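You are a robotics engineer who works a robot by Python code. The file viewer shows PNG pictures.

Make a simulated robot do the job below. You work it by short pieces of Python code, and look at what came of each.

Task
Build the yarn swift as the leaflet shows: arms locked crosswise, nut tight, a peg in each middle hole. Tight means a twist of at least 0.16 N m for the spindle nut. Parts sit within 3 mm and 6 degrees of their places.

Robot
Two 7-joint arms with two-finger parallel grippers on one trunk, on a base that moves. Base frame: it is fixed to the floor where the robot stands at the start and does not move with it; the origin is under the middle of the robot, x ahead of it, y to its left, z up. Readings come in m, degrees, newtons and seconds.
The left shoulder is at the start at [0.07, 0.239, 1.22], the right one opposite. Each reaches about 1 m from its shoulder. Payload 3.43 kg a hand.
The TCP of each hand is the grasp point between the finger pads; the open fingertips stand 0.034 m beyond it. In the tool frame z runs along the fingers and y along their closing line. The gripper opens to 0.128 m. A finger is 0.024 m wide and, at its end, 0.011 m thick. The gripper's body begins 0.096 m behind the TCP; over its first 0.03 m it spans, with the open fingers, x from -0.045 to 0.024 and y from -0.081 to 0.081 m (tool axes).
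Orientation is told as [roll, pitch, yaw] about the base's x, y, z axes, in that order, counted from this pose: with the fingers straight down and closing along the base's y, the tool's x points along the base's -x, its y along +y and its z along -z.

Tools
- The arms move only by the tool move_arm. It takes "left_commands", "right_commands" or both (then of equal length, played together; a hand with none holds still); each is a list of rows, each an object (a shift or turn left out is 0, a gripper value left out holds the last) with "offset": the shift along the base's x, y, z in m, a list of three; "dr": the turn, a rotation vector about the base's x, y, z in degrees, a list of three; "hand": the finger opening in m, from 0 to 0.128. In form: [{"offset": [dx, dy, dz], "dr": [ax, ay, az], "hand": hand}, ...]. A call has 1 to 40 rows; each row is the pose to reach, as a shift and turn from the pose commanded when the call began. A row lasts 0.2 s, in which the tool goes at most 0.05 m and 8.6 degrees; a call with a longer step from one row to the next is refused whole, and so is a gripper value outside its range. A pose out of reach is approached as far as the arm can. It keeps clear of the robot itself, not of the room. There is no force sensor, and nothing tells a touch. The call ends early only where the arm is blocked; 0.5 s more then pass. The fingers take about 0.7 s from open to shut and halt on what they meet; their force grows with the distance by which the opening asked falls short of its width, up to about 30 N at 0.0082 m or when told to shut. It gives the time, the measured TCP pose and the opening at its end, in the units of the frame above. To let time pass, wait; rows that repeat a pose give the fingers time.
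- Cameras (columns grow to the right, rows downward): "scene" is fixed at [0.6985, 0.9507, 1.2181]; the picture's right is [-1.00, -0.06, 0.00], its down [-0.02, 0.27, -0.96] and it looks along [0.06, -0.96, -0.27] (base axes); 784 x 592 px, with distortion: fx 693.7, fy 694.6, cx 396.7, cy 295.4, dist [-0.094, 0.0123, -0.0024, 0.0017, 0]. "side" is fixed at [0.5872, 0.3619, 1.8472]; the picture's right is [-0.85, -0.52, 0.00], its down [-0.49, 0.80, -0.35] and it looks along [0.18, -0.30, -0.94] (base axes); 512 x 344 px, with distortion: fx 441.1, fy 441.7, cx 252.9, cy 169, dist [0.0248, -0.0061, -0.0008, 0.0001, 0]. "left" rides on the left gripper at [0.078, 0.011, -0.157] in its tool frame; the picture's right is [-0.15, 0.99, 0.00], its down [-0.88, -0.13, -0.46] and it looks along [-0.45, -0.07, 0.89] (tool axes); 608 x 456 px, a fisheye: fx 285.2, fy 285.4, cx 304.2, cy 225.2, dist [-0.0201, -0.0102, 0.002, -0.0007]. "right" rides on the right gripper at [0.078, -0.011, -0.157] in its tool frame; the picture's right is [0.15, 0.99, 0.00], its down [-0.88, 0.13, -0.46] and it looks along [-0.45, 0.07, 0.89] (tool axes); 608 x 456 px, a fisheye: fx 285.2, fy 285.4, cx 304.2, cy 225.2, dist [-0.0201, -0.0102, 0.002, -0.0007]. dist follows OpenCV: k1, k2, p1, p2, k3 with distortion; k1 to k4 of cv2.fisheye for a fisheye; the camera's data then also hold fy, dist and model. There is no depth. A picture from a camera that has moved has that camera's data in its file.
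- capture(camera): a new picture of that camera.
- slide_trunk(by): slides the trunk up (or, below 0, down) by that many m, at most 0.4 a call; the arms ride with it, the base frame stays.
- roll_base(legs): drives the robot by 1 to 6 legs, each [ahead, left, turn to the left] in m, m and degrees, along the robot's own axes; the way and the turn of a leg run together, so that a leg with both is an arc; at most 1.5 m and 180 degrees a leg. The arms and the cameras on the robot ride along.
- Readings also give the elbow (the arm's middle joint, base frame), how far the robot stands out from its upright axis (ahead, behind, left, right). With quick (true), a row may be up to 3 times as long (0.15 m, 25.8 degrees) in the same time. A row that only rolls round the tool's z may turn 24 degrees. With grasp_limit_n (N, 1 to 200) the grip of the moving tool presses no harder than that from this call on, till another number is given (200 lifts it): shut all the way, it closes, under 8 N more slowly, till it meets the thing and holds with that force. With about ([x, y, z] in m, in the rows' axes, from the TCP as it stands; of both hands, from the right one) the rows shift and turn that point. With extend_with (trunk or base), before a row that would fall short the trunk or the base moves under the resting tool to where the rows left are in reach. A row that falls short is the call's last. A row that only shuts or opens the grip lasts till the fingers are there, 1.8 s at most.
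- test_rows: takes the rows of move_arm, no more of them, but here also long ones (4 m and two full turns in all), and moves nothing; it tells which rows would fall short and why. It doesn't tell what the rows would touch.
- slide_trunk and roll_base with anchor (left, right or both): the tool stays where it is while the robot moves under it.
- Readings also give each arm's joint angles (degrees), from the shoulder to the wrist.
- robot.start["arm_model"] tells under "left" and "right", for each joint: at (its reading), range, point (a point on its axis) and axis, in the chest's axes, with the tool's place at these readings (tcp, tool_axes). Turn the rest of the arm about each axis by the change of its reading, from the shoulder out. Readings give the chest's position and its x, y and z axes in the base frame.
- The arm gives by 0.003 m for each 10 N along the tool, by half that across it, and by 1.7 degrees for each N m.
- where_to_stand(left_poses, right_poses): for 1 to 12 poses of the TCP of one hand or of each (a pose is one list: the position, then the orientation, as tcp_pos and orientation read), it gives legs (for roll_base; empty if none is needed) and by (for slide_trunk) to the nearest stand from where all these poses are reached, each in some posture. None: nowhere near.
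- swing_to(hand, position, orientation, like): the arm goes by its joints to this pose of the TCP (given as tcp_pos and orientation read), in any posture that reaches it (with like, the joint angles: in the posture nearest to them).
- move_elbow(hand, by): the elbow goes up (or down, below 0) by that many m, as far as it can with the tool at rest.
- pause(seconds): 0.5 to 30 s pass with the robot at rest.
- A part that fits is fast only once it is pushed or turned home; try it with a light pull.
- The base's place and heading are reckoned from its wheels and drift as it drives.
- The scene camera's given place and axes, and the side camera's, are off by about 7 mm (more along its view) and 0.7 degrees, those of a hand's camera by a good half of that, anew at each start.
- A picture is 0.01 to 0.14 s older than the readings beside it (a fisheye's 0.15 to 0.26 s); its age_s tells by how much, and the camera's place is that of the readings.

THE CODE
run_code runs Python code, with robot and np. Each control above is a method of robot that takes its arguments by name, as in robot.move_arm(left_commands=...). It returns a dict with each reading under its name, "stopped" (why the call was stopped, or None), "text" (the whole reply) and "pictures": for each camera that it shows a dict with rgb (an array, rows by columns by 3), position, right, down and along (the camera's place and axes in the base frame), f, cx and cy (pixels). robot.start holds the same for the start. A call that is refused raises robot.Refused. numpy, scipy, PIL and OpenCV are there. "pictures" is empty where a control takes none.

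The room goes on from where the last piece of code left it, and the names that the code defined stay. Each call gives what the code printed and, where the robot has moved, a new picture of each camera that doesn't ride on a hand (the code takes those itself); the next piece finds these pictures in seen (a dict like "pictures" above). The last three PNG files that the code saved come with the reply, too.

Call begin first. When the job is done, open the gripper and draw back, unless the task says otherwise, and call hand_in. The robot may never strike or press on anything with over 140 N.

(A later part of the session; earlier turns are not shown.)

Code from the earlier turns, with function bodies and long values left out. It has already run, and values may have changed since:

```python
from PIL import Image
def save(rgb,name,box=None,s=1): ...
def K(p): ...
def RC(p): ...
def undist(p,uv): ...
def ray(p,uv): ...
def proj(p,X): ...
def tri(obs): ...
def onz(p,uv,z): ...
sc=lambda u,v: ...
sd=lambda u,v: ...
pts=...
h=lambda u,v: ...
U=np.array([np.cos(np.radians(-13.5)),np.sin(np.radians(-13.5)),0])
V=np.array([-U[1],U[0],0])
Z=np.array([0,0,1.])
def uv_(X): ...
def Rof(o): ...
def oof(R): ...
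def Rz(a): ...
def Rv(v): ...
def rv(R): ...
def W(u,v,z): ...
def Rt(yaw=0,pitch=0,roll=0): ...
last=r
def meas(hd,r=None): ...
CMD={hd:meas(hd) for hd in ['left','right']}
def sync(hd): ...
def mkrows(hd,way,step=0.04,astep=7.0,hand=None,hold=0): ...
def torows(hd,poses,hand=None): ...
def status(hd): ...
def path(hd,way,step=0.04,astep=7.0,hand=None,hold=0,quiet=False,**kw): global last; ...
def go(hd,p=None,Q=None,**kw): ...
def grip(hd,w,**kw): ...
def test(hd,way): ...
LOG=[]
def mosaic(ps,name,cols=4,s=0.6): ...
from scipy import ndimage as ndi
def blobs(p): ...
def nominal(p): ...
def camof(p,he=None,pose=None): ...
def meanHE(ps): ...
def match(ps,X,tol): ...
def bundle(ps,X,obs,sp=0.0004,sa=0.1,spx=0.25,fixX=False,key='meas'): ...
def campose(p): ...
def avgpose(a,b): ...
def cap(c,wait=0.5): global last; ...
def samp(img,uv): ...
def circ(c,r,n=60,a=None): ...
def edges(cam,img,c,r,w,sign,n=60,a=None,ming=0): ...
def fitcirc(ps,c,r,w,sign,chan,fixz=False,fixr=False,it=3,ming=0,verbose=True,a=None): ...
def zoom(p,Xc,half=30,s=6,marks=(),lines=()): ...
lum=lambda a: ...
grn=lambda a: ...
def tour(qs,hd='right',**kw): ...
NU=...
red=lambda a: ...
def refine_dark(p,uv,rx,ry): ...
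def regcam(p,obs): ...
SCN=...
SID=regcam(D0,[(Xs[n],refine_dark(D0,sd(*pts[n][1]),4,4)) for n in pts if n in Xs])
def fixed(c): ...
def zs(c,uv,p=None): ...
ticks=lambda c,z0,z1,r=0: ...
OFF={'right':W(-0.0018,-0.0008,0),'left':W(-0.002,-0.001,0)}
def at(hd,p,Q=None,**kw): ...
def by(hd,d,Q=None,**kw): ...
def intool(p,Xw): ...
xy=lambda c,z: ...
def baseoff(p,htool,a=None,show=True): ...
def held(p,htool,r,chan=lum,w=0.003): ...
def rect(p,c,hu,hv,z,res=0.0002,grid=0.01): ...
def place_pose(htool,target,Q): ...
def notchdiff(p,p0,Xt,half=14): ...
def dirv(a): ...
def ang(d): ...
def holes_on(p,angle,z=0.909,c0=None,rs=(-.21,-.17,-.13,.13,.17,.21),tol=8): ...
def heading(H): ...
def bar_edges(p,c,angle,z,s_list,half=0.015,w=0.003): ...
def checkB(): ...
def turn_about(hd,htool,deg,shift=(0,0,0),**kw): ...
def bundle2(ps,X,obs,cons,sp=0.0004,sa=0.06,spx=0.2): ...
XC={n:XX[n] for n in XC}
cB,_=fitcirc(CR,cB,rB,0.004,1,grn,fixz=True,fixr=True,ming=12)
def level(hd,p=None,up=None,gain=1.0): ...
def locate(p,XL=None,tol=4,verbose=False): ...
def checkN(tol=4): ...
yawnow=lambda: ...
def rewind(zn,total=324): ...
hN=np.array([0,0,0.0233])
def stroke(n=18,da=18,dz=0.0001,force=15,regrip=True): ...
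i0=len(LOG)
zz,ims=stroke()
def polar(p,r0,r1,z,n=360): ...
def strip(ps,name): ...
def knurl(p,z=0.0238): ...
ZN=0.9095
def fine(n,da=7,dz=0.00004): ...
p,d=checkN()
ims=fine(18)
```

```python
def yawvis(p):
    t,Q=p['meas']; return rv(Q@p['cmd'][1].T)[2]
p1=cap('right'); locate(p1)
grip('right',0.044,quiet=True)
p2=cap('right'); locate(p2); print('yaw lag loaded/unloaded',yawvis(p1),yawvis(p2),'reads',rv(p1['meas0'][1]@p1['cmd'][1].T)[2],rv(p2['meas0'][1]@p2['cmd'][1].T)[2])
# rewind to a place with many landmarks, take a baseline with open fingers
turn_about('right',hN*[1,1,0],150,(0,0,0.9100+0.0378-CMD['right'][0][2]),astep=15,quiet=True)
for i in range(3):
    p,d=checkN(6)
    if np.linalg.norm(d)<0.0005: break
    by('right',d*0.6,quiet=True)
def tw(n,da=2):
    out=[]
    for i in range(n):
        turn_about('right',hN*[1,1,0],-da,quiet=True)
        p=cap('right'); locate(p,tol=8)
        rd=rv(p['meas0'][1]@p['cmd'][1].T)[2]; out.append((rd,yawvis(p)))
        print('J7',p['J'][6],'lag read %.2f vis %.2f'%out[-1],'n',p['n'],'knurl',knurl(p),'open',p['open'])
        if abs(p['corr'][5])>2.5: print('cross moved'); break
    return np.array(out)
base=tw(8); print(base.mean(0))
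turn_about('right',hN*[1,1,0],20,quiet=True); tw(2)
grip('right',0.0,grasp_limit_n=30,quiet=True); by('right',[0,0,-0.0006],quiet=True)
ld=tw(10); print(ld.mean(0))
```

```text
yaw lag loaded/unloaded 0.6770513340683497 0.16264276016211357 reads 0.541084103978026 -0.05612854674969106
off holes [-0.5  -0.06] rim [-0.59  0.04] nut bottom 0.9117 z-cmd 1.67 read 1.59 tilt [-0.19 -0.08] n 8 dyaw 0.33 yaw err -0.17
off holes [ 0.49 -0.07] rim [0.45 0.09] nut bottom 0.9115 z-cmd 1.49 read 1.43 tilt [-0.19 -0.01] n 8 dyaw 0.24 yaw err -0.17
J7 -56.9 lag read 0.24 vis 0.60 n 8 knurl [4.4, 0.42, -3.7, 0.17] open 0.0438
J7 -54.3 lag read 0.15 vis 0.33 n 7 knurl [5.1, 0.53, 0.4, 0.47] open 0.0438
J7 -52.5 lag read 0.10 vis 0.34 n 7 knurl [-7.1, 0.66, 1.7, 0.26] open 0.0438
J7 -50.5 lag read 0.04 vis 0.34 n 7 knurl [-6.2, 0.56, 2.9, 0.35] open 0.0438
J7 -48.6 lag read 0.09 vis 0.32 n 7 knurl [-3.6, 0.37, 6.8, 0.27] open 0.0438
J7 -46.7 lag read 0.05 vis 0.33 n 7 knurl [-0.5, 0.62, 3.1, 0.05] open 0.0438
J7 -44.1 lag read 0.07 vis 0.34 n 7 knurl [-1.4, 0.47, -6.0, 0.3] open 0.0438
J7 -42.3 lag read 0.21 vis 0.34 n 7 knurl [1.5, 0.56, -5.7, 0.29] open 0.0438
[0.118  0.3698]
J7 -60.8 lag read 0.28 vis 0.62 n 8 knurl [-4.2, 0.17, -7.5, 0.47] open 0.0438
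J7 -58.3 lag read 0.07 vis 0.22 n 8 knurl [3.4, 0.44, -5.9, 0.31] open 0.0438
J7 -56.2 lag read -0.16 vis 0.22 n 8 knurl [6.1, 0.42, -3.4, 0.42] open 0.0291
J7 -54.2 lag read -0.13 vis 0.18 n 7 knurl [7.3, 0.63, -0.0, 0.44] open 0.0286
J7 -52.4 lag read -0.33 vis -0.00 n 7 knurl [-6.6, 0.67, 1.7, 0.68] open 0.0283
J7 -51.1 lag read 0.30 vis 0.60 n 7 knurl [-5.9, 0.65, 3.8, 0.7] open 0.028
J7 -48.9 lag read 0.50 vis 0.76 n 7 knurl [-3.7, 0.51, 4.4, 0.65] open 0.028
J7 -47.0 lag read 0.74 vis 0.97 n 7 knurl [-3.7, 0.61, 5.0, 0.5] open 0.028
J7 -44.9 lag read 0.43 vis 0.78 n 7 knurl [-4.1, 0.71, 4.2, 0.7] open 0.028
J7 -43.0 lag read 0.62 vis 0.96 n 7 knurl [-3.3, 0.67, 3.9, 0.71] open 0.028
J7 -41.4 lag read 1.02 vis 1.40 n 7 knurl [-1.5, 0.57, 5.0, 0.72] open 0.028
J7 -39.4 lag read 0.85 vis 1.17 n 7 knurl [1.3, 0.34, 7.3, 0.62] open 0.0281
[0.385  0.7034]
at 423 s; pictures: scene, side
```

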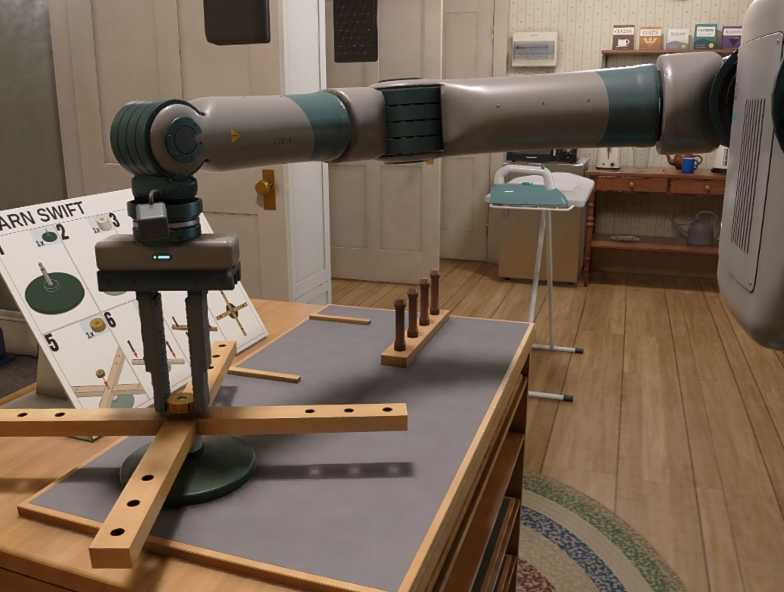

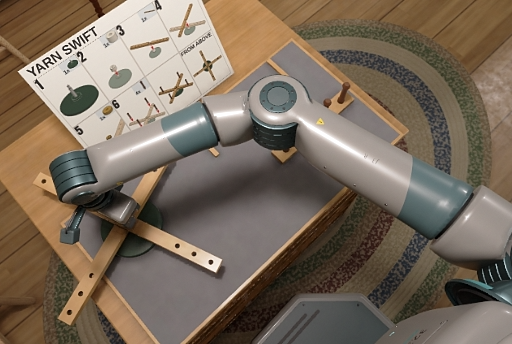

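```python
p1=LOG[-1]
grip('right',0.05,quiet=True)
p2=cap('right'); locate(p2); print('lag loaded/unloaded',yawvis(p1),yawvis(p2),'-> N m',(yawvis(p1)-yawvis(p2))/1.7)
by('right',[0,0,0.09],step=0.02)
p=cap('right'); locate(p,verbose=True)
s1=fixed('scene')
mosaic([zoom(s1,xy(cB,0.905),40,10,marks=[ticks(cB,0.91,0.93)]),zoom(p,xy(cB,0.92),50,8)],'a.png',2,1)
```

```text
lag loaded/unloaded 1.1698146361744624 0.193136306216757 -> N m 0.5745166646810032
right uvz [0.8506 0.5217 1.0389] ori [  0.2   0.1 -72.2] err mm [-1.8 -1.7  1.7] deg [-0.1 -0.  -0.2] open 0.0506 J [93.0, -3.4, -85.7, 66.0, -89.1, 94.6, -38.3]
locate n 10 corr [-0.24 -0.71  0.01] [-0.05 -0.06  0.4 ] res 0.08
at 426 s; pictures: scene, side, a.png
```

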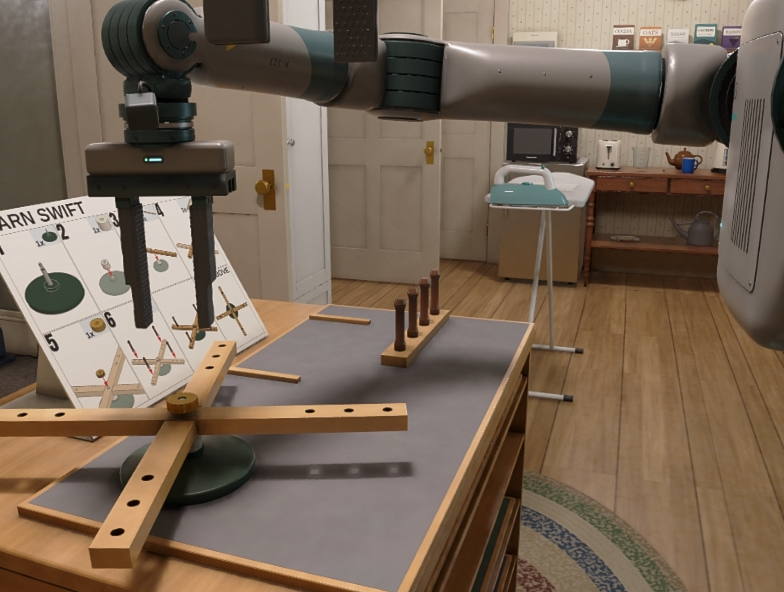

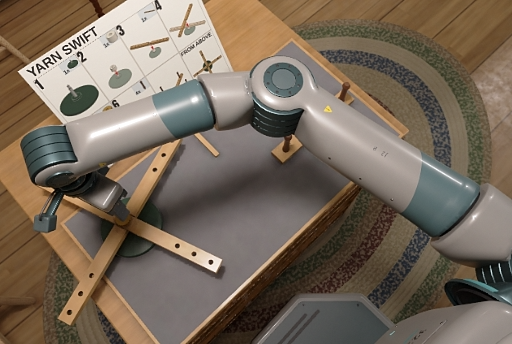

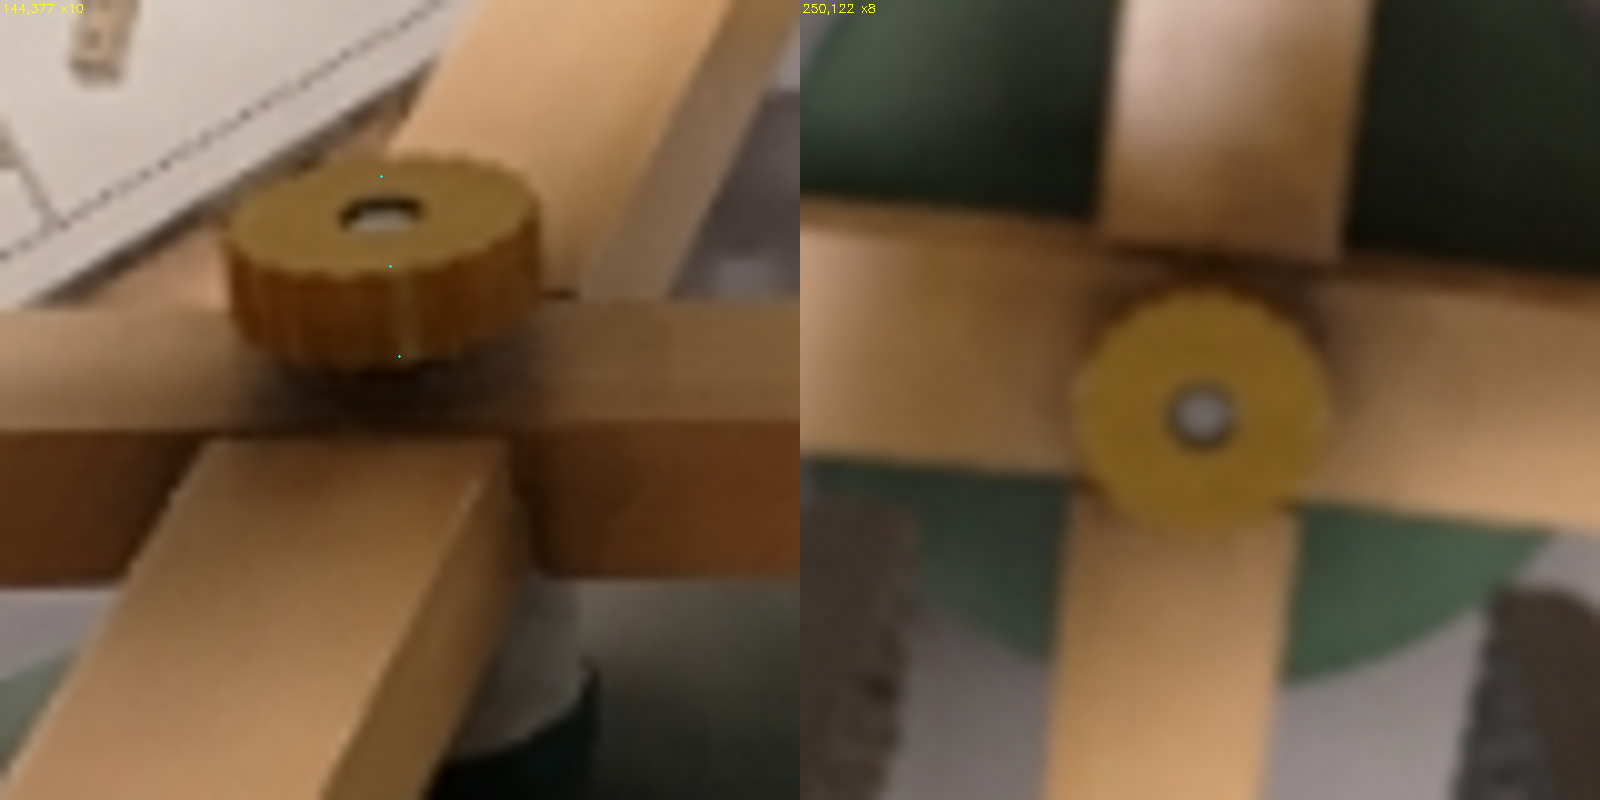

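```python
PG=[]
for k in ['peg1','peg2','peg3','peg4']:
    c,e=tri([(SCN,sc(*pts[k][0])),(SID,sd(*pts[k][1]))]); print(k,uv_(c)); PG.append(c)
ims=[]
for c in PG:
    for p in (NU[0],NU[1],NU[2],NU[4]): ims.append(zoom(p,c,22,7,marks=[circ(c,0.0055,12),circ(c-Z*0.008,0.0085,16)]))
mosaic(ims,'a.png',4,1)
c=PG[0]
Image.fromarray(zoom(SCN,xy(c,0.895),40,12,marks=[ticks(c,0.84,0.94),circ(xy(c,0.8587),0.0085,16),circ(c,0.0055,12)])).save('b.png')
for n in ['0_17','1_17','2_17','3_17']:
    print(n,test('right',[(xy(XC[n],1.06),Rt(-70)),(xy(XC[n],0.945),Rt(-70))]))
```

```text
peg1 [0.7294 0.1361 0.936 ]
peg2 [0.7267 0.0721 0.9357]
peg3 [0.7244 0.008  0.9371]
peg4 [ 0.7225 -0.0571  0.9371]
0_17 right hand would fall short: row 1, 2 (row 1: joint 2 at its end (1 is at the shoulder); short by 0.084 m and 2.0 degrees; no clear posture reaches the last pose from here; it does with the base 0.2 m ahead and 0.0 to the left; with extend_with the robot looks for a place from which the rows are in reach)
1_17 right hand would fall short: row 1, 2 (row 1: joint 2 at its end (1 is at the shoulder); short by 0.018 m and 0.0 degrees; no clear posture reaches the last pose from here; it does with the base 0.1 m ahead and 0.0 to the left; it does with the tool turned by [15.0, 2.0, 0.0] degrees about the base axes; with extend_with the robot looks for a place from which the rows are in reach)
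2_17 every row is in reach
3_17 every row is in reach
at 426 s; pictures: scene, side, a.png, b.png
```

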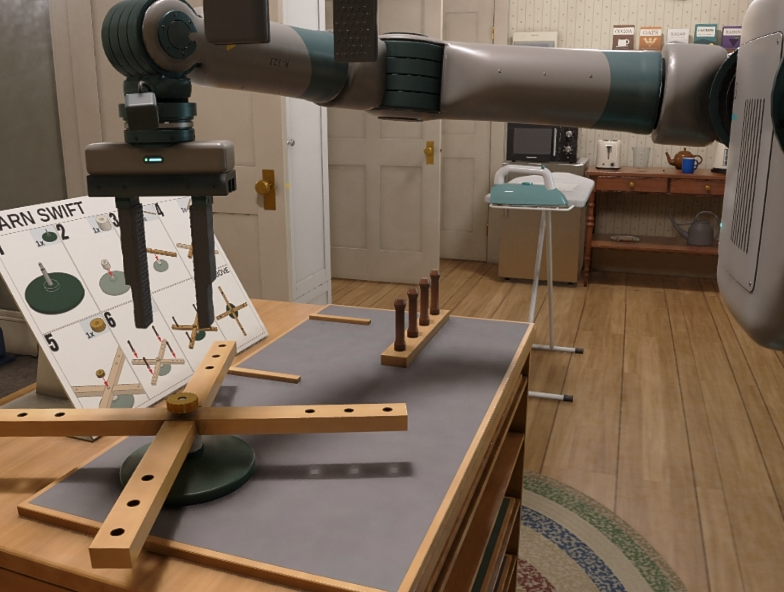

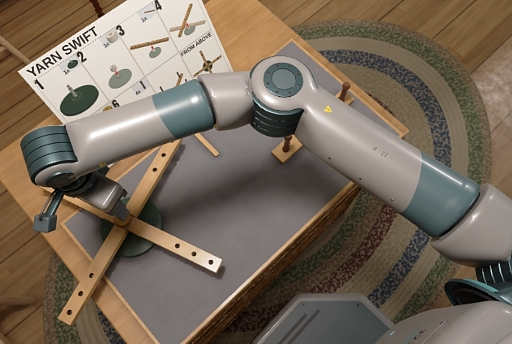

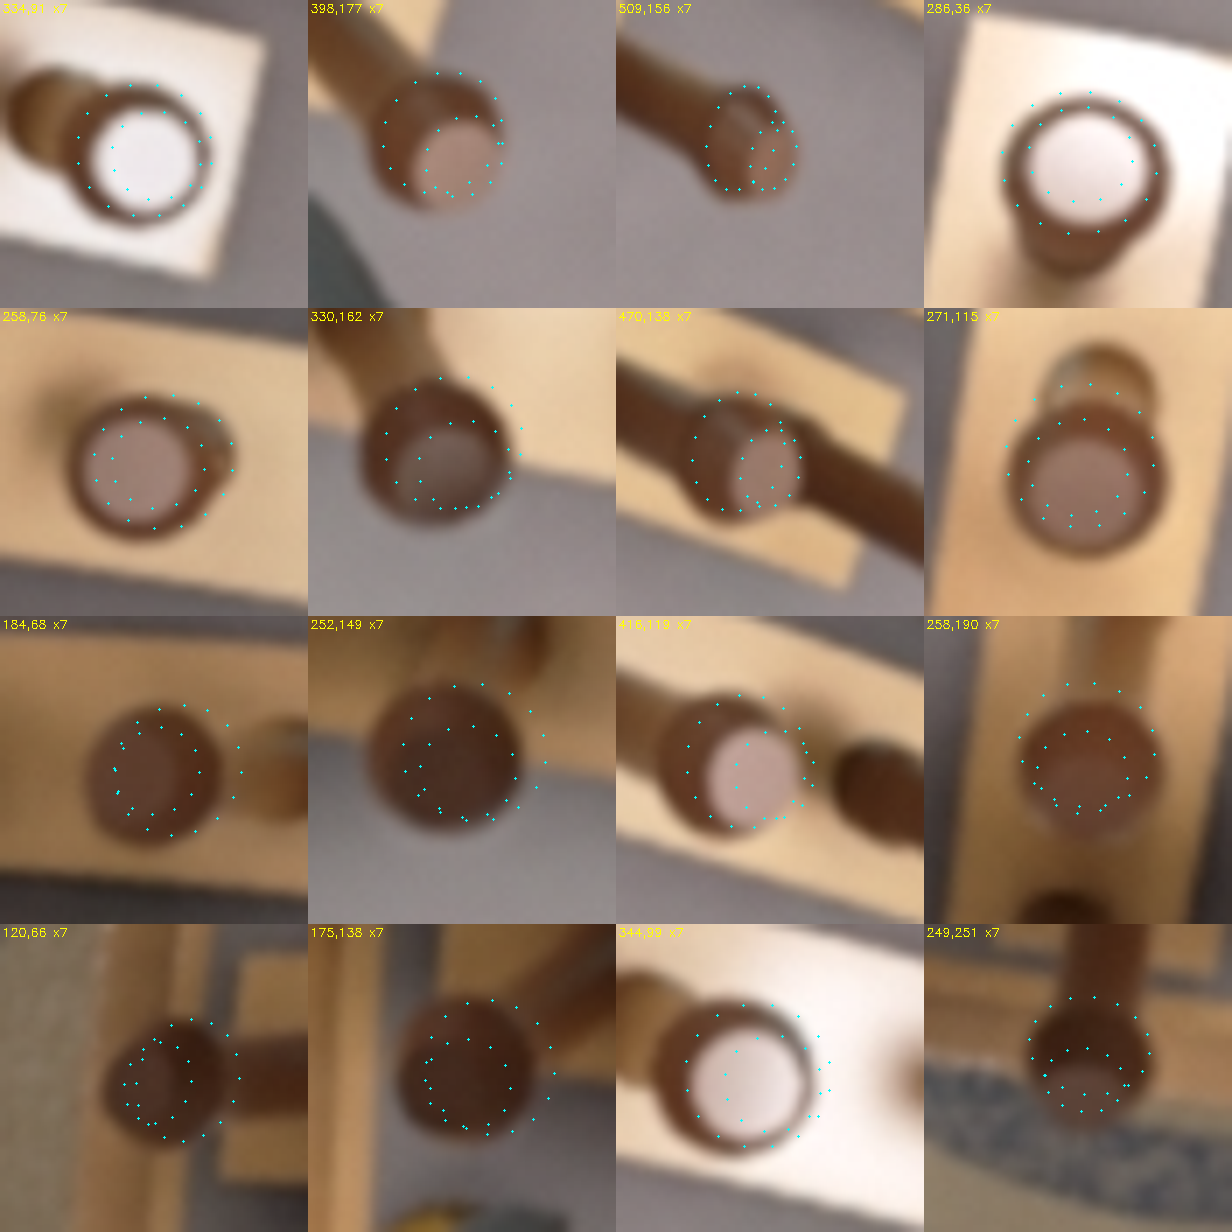

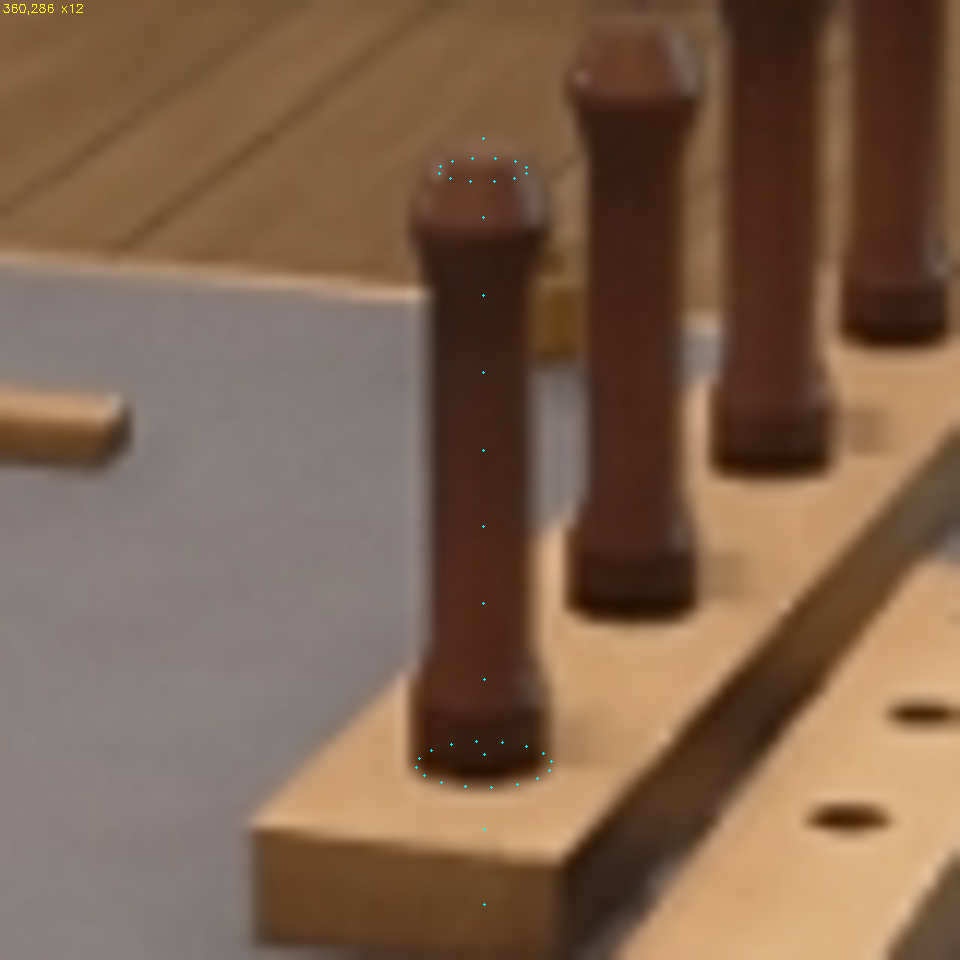

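```python
go('right',W(0.76,0.25,1.04),Rt(-90),hand=0.04)
PV=[]; PG2=[]
for c in PG:
    at('right',xy(c,1.0)-V*0.082+U*0.0075,Rt(-90),quiet=True); p=cap('right'); PV.append(p)
ims=[]
for c,p in zip(PG,PV):
    c2,r_=fitcirc([p],xy(c,0.929)-V*0.0015,0.0092,0.0025,1,lambda a:a[:,:,1],fixz=True)
    c2,r_=fitcirc([p],c2,r_,0.0015,1,lambda a:a[:,:,1],fixz=True); PG2.append(c2)
    ims.append(zoom(p,c2,22,9,marks=[circ(c2,r_,16),circ(xy(c2,0.937),0.0065,12)]))
mosaic(ims,'a.png',4,1)
```

```text
right uvz [0.7591 0.2492 1.0423] ori [  0.    0.1 -89.9] err mm [-0.9 -0.8  2.3] deg [0.1 0.  0.1] open 0.0404 J [91.7, 36.0, -83.3, 110.9, -86.2, 96.5, -15.0]
c [0.7296 0.1353 0.929 ] r 0.00926 med res mm 0.04 n [60]
c [0.7296 0.1353 0.929 ] r 0.00926 med res mm 0.04 n [60]
c [0.7273 0.0687 0.929 ] r 0.00929 med res mm 0.06 n [60]
c [0.7273 0.0687 0.929 ] r 0.00929 med res mm 0.06 n [60]
c [0.7255 0.0039 0.929 ] r 0.00934 med res mm 0.05 n [60]
c [0.7255 0.0039 0.929 ] r 0.00934 med res mm 0.05 n [60]
c [ 0.7238 -0.0602  0.929 ] r 0.0093 med res mm 0.04 n [60]
c [ 0.7238 -0.0602  0.929 ] r 0.00929 med res mm 0.05 n [60]
at 436 s; pictures: scene, side, a.png
```

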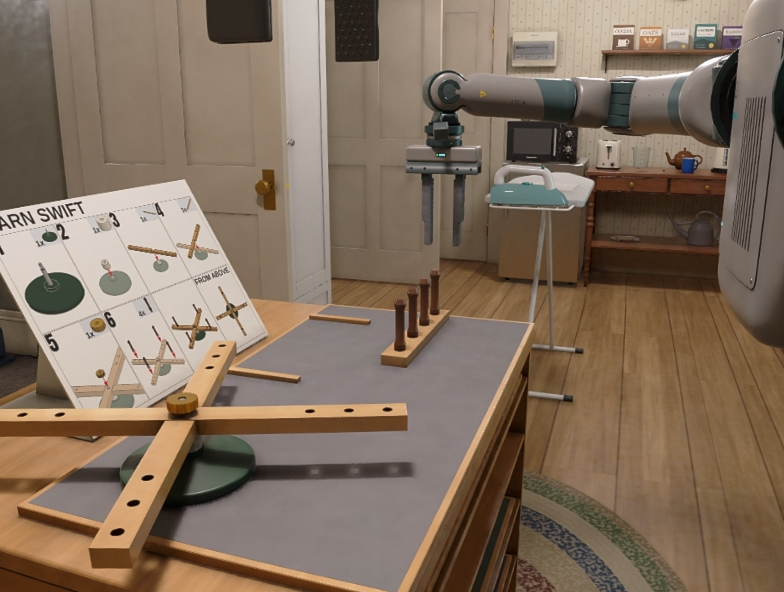

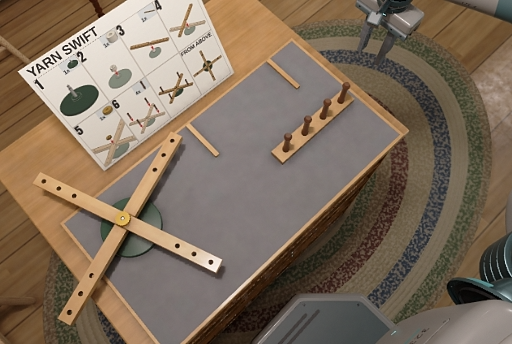

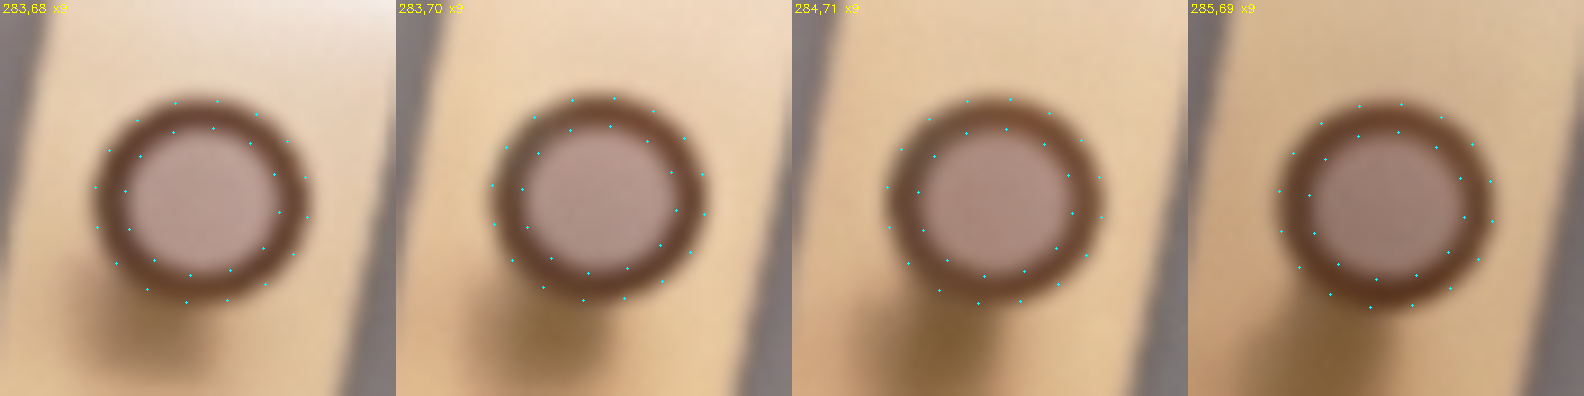

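```python
PG2=[W(0.7296,0.1348,0.929),W(0.7275,0.0695,0.929),W(0.7255,0.0043,0.929),W(0.7236,-0.0606,0.929)]
OFF['right']=W(-0.0015,-0.001,0.0008)
c=PG2[3]
at('right',xy(c,1.0),Rt(-92),hand=0.036)
p=cap('right')
at('right',xy(c,0.93),level('right',p,gain=0.7),step=0.02)
pa=cap('right')
at('right',xy(c,0.8965),step=0.012)
p=cap('right')
def pegmarks(c): return [circ(xy(c,0.929),0.0094,16),circ(xy(c,0.937),0.0065,12),circ(xy(c,0.8595),0.0094,16)]
mosaic([zoom(q,xy(c,0.9),70,6,marks=pegmarks(c)) for q in (pa,p)],'a.png',2,1)
```

```text
right uvz [ 0.7215 -0.0611  0.9999] ori [  0.2  -0.2 -92.1] err mm [-3.6 -1.5  0.7] deg [-0.2 -0.2 -0.1] open 0.0363 J [84.2, 72.4, -81.1, 110.2, -90.8, 93.7, -50.2]
right uvz [ 0.723  -0.0597  0.9301] ori [  0.1   0.  -92.1] err mm [-2.1 -0.1  0.9] deg [-0.1 -0.2 -0.1] open 0.0363 J [77.2, 72.0, -83.4, 109.5, -95.8, 85.9, -50.4]
right uvz [ 0.7231 -0.0611  0.8978] ori [  0.1   0.  -92.1] err mm [-2.  -1.5  2.1] deg [-0.1 -0.2 -0.1] open 0.0363 J [73.9, 71.2, -84.4, 108.3, -98.1, 82.3, -50.5]
at 440 s; pictures: scene, side, a.png
```

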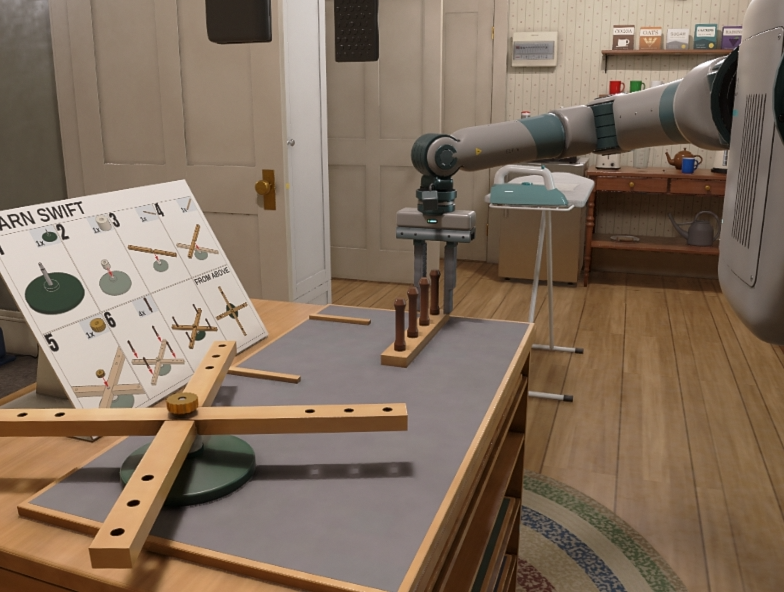

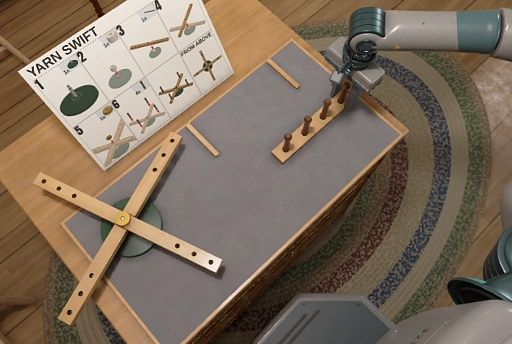

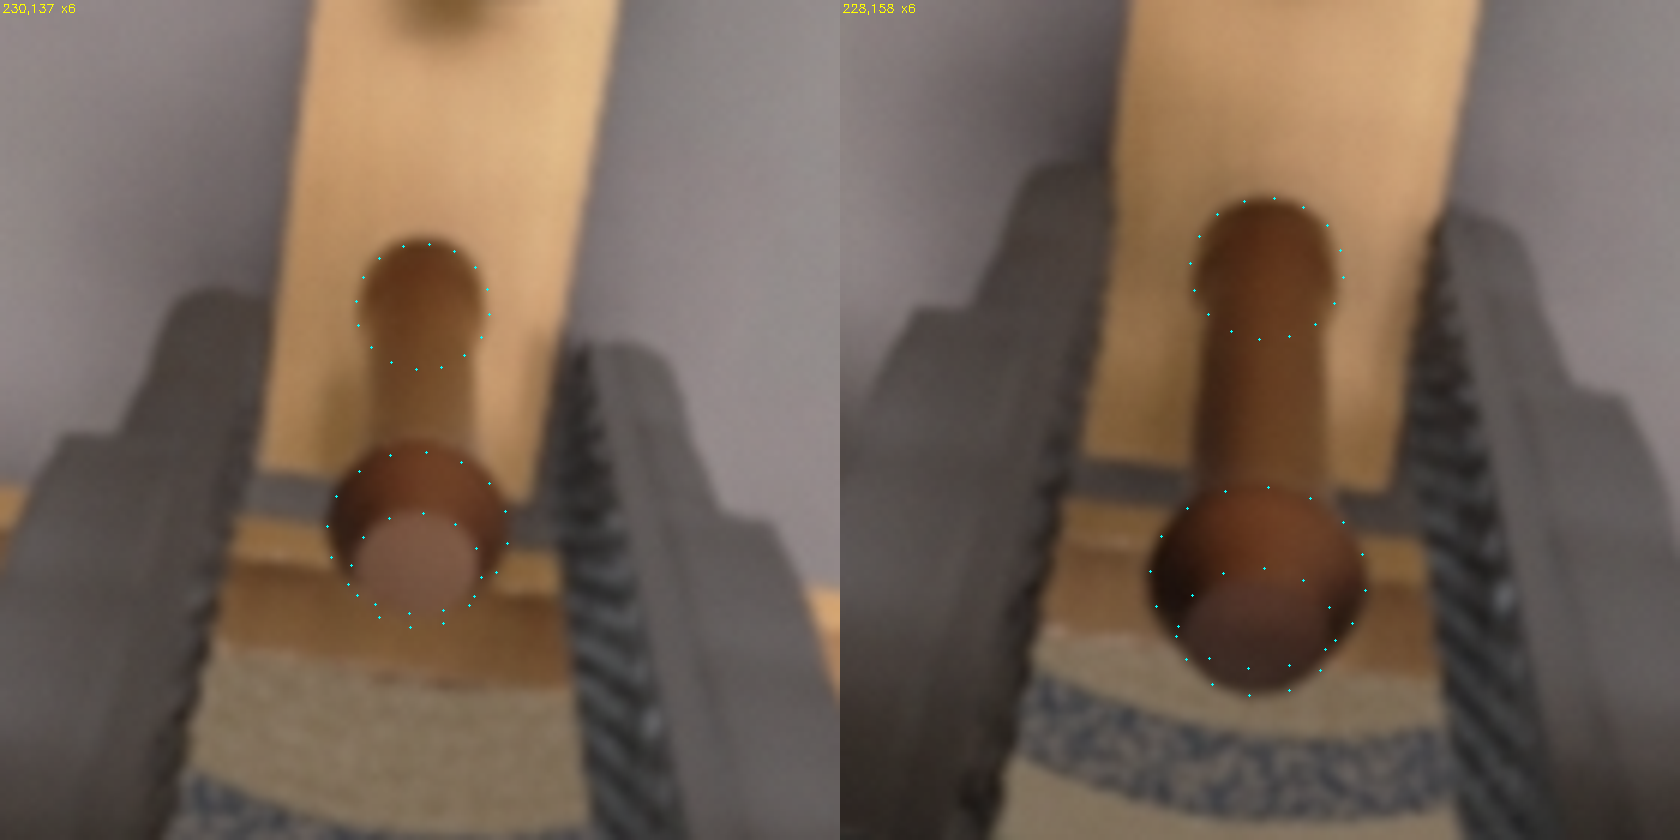

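```python
by('right',[0,0,-0.0015])
grip('right',0.0,grasp_limit_n=20)
pg=cap('right'); print('peg collar bottom in tool',intool(pg,xy(c,0.8595)),'head',intool(pg,c))
by('right',[0,0,0.008],step=0.003); sA=fixed('scene')
by('right',[0,0,0.025],step=0.005); p=cap('right')
by('right',[0,0,0.13],step=0.03)
def toolmarks(p,zc,x=0):
    t,Q=p['meas']; f=lambda z,r:t+(Q@np.array([[x+r*np.cos(a),r*np.sin(a),z] for a in np.linspace(0,2*np.pi,16,endpoint=False)]).T).T
    return [f(zc,0.0094),f(zc-0.0695,0.0094),f(zc+0.016,0.0047)]
zc=intool(pg,xy(c,0.8595))[2]
mosaic([zoom(q,q['meas'][0],70,6,marks=toolmarks(q,zc)) for q in (pg,p)],'a.png',2,1)
go('right',W(0.66,0.42,1.07),Rt(-55))
p=cap('right'); s1=fixed('scene'); t,Q=p['meas']
axis=np.array([t+Q@[0,0,z] for z in np.arange(-0.04,0.0601,0.01)])
Image.fromarray(zoom(s1,t+Q@[0,0,0.01],70,7,marks=[axis])).save('b.png')
```

```text
right uvz [ 0.7236 -0.0608  0.8961] ori [  0.1   0.  -92.1] err mm [-1.5 -1.2  1.9] deg [-0.1 -0.2 -0.1] open 0.0363 J [73.8, 71.3, -84.5, 108.3, -98.2, 82.2, -50.6]
right uvz [ 0.7237 -0.0602  0.896 ] ori [ -0.1   0.  -92.1] err mm [-1.4 -0.6  1.8] deg [-0.1  0.  -0.1] open 0.0182 J [73.8, 71.1, -84.4, 108.1, -98.1, 82.3, -50.6]
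peg collar bottom in tool [0.0006 0.0006 0.0361] head [ 0.0006  0.0005 -0.0334]
right uvz [ 0.7235 -0.062   0.9037] ori [ -0.1   0.  -92.1] err mm [-1.6 -2.4  1.5] deg [-0.1  0.  -0.1] open 0.0182 J [74.4, 71.4, -83.9, 108.4, -97.5, 83.3, -50.7]
right uvz [ 0.7226 -0.0599  0.9289] ori [ -0.1   0.  -92.1] err mm [-2.5 -0.3  1.7] deg [-0.1  0.  -0.1] open 0.0182 J [76.3, 71.7, -82.5, 109.2, -95.9, 86.1, -50.5]
right uvz [ 0.7215 -0.0621  1.0589] ori [ -0.1   0.  -92.1] err mm [-3.6 -2.5  1.7] deg [-0.1  0.  -0.1] open 0.0182 J [90.1, 71.6, -78.3, 108.8, -86.2, 101.1, -50.3]
right uvz [0.6565 0.4195 1.0733] ori [ -0.    0.1 -55.2] err mm [-3.5 -0.5  3.3] deg [ 0.1  0.1 -0.2] open 0.0182 J [94.5, 13.9, -80.1, 115.6, -81.4, 97.9, -22.2]
at 451 s; pictures: scene, side, a.png, b.png
```

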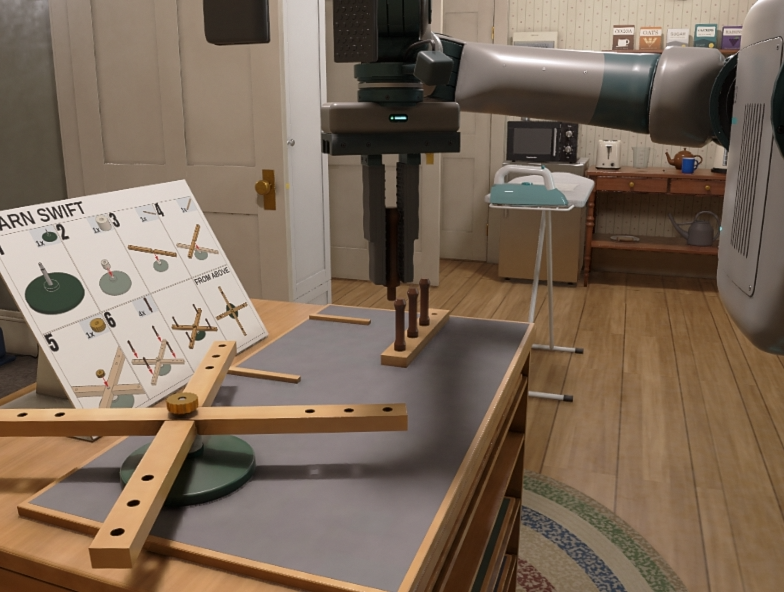

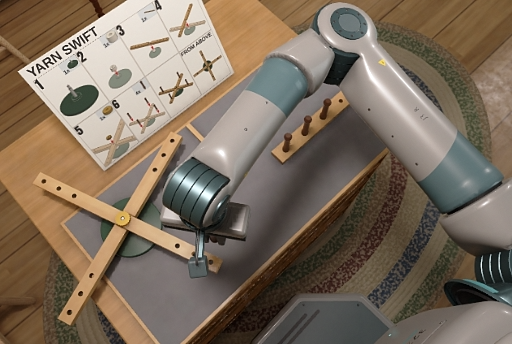

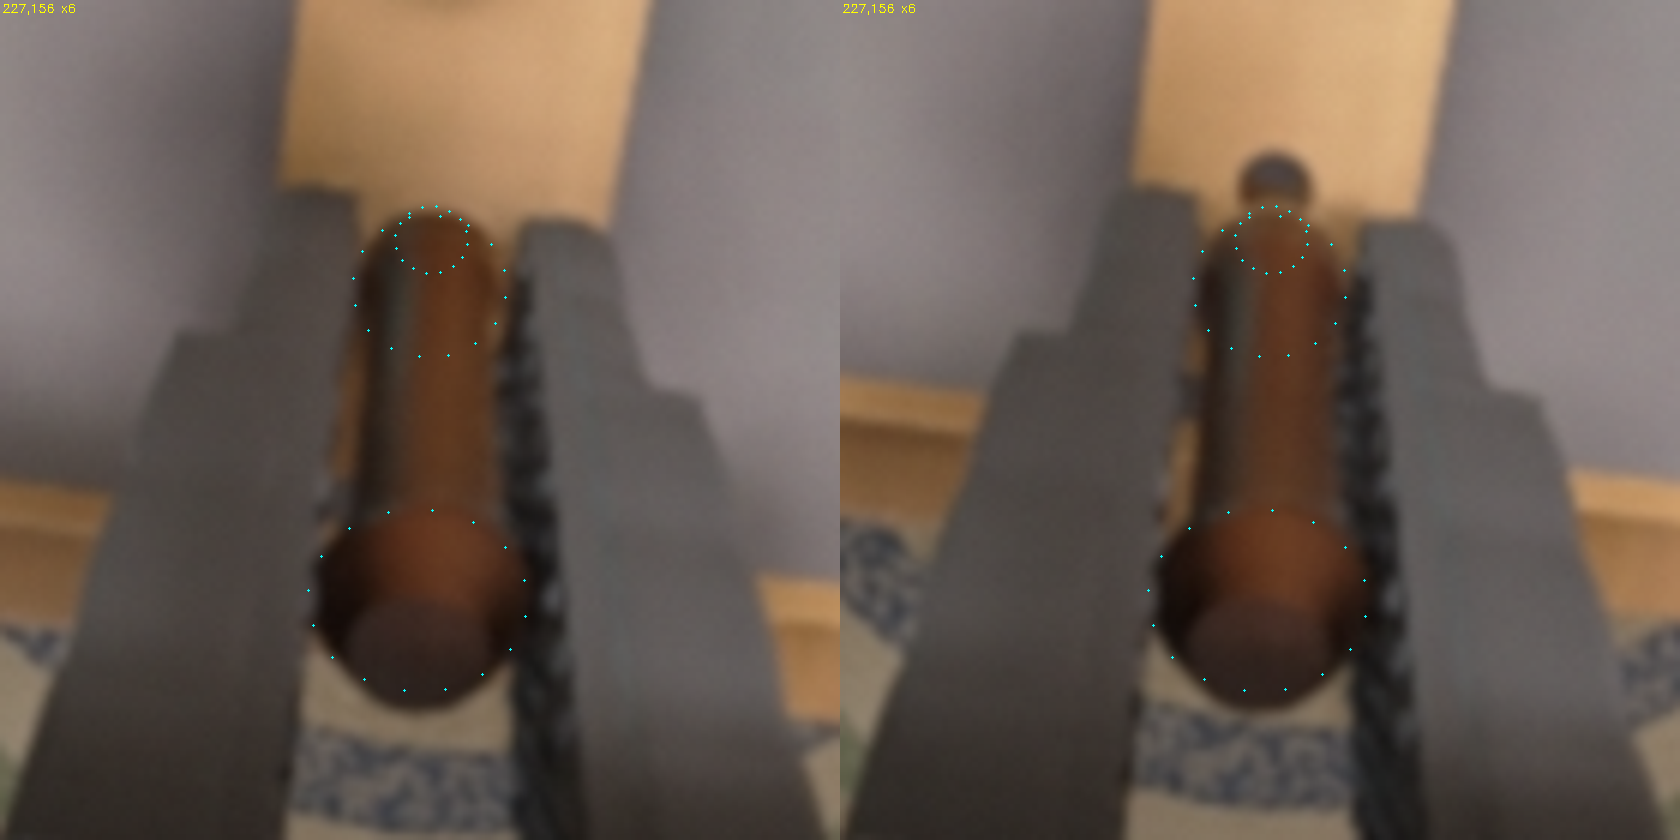

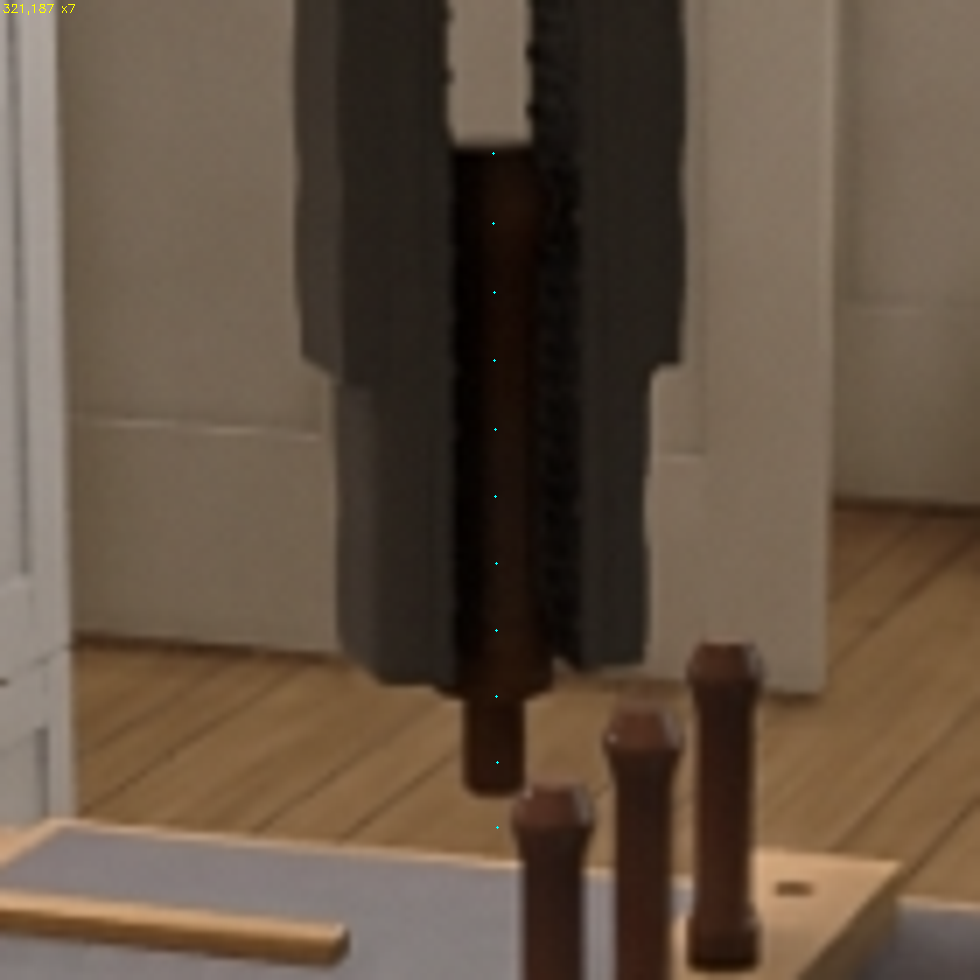

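```python
def span(s,t,Q,z,y,half,axis=0,w=0.003):
    # centre and width (tool axis) of a dark silhouette at tool depth z
    img=s['rgb'].astype(float).mean(2); out=[]
    xs=np.linspace(half-w,half+w,41)
    for sg in (1,-1):
        pr=0
        for dz in (-0.002,-0.001,0,0.001,0.002):
            L=np.c_[sg*xs,np.full(41,y),np.full(41,z+dz)] if axis==0 else np.c_[np.full(41,y),sg*xs,np.full(41,z+dz)]
            pr=pr+samp(img,proj(s,t+L@Q.T))
        g=np.gradient(pr); wv=np.clip(g-0.4*g.max(),0,None); out.append(sg*(wv@xs)/wv.sum())
    return round((out[0]+out[1])/2*1e3,2),round((out[0]-out[1])*1e3,2)
def pegview(yaw=None):
    t=CMD['right'][0]; a=ang(SCN['position']-t)
    go('right',None,Rt(a-90 if yaw is None else yaw),quiet=True)
    p=cap('right'); s=fixed('scene'); t,Q=p['meas']
    f1=span(s,t,Q,0.025,0.015,0.012); f0=span(s,t,Q,0.005,0.015,0.012); tn=span(s,t,Q,0.047,0,0.0045)
    print('finger',f0,f1,'pin',tn,'=> pin x mm',round(tn[0]-f1[0],2))
    return p,s,(tn[0]-f1[0])*1e-3
p,s1,px=pegview(); t,Q=p['meas']
axis=np.array([t+Q@[0,0,z] for z in np.arange(-0.04,0.0601,0.01)])
Image.fromarray(zoom(s1,t+Q@[0,0,0.025],40,12,marks=[axis])).save('b.png')
```

```text
finger (np.float64(-0.28), np.float64(24.64)) (np.float64(-0.15), np.float64(24.99)) pin (np.float64(0.31), np.float64(9.09)) => pin x mm 0.46
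at 455 s; pictures: scene, side, b.png
```

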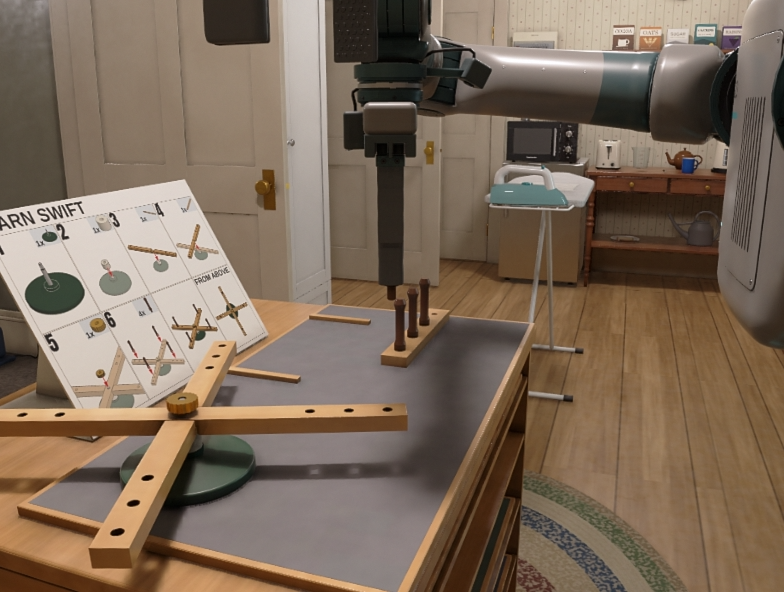

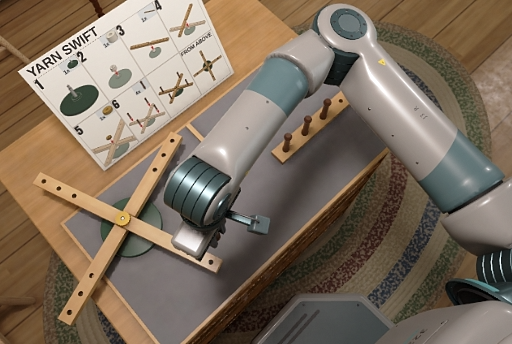

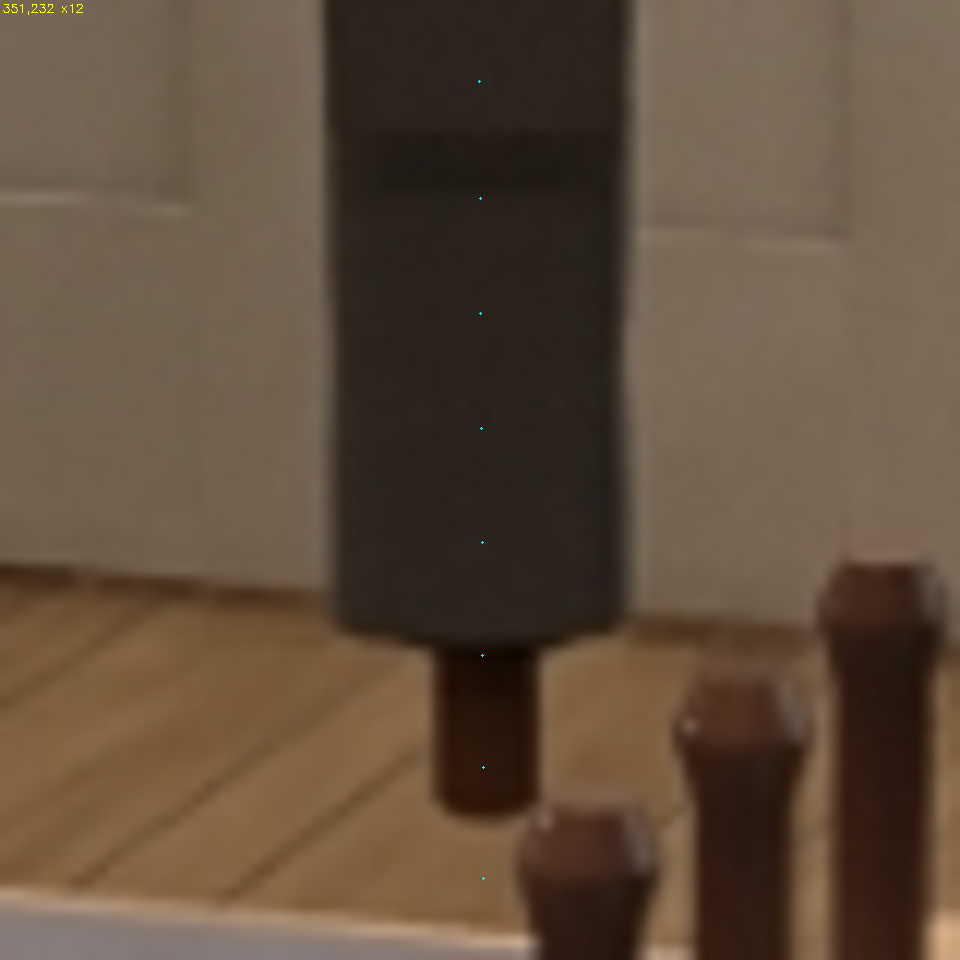

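```python
hP=np.array([0.0005,0,0.0535])
def checkP(k,tol=7,verbose=True):
    p=cap('right'); t,Q=p['meas']; p['blobs']=blobs(p)
    cm=camof(p); o=[]
    for n in (f'{k}_13',f'{k}_21'):
        q=proj(cm,XC[n]); dd=np.hypot(*(p['blobs'][:,:2]-q).T)
        if dd.min()>tol: print('neighbour not found',n,dd.min()); return p,None,None
        o.append(p['blobs'][dd.argmin(),:2])
    z=XC[f'{k}_17'][2]; pos=np.array(cm['position'])
    for i in range(3):
        A=onz(cm,np.array(o),z); z=pos[2]-(pos[2]-z)*0.08/np.linalg.norm(A[0]-A[1])
    tip=t+Q@hP; zr=XC[f'{k}_17'][2]
    d1=onz(cm,np.array(o),z).mean(0)-tip; d2=onz(cm,np.array(o),zr).mean(0)-tip
    if verbose: print('hole-tip by spacing',(uv_(d1)*1e3).round(2),'by reading',(uv_(d2)*1e3).round(2),'z-cmd',round((t[2]-CMD['right'][0][2])*1e3,1),'tilt',(uv_(-Q[:,2])[:2]*57.3).round(2))
    return p,(d1+d2)/2,d1
def hoverP(k,yaw):
    Q=Rt(yaw); T=XC[f'{k}_17']
    at('right',xy(T,1.07),Q,quiet=True)
    at('right',xy(T,0.985),step=0.02,quiet=True)
    p,d,_=checkP(k)
    by('right',d+Z*0.004,level('right',p,gain=0.7),step=0.008,quiet=True)
    for i in range(5):
        p,d,_=checkP(k)
        if np.linalg.norm(d[:2])<0.00035: break
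        by('right',xy(d,0)*0.6,quiet=True)
    return p,d
p,d=hoverP(2,-70.5)
def viewP(p,k):
    T=XC[f'{k}_17']
    return [zoom(fixed('scene'),T+Z*0.01,35,10),zoom(p,T,70,5)]
mosaic(viewP(p,2),'a.png',2,1)
```

```text
hole-tip by spacing [  0.28   1.26 -22.37] by reading [  0.52   0.76 -23.97] z-cmd 2.0 tilt [-0.18  0.24]
hole-tip by spacing [ 0.43  0.43 -2.25] by reading [ 0.69 -0.13 -3.89] z-cmd 1.1 tilt [ 0.1  -0.09]
hole-tip by spacing [ 0.49  0.39 -2.55] by reading [ 0.71 -0.07 -3.89] z-cmd 1.1 tilt [ 0.1  -0.09]
hole-tip by spacing [ 0.19  0.48 -3.08] by reading [ 0.33  0.17 -3.99] z-cmd 1.2 tilt [ 0.1  -0.09]
hole-tip by spacing [-0.41  0.2  -2.88] by reading [-0.26 -0.11 -3.81] z-cmd 1.0 tilt [ 0.12 -0.15]
at 464 s; pictures: scene, side, a.png
```

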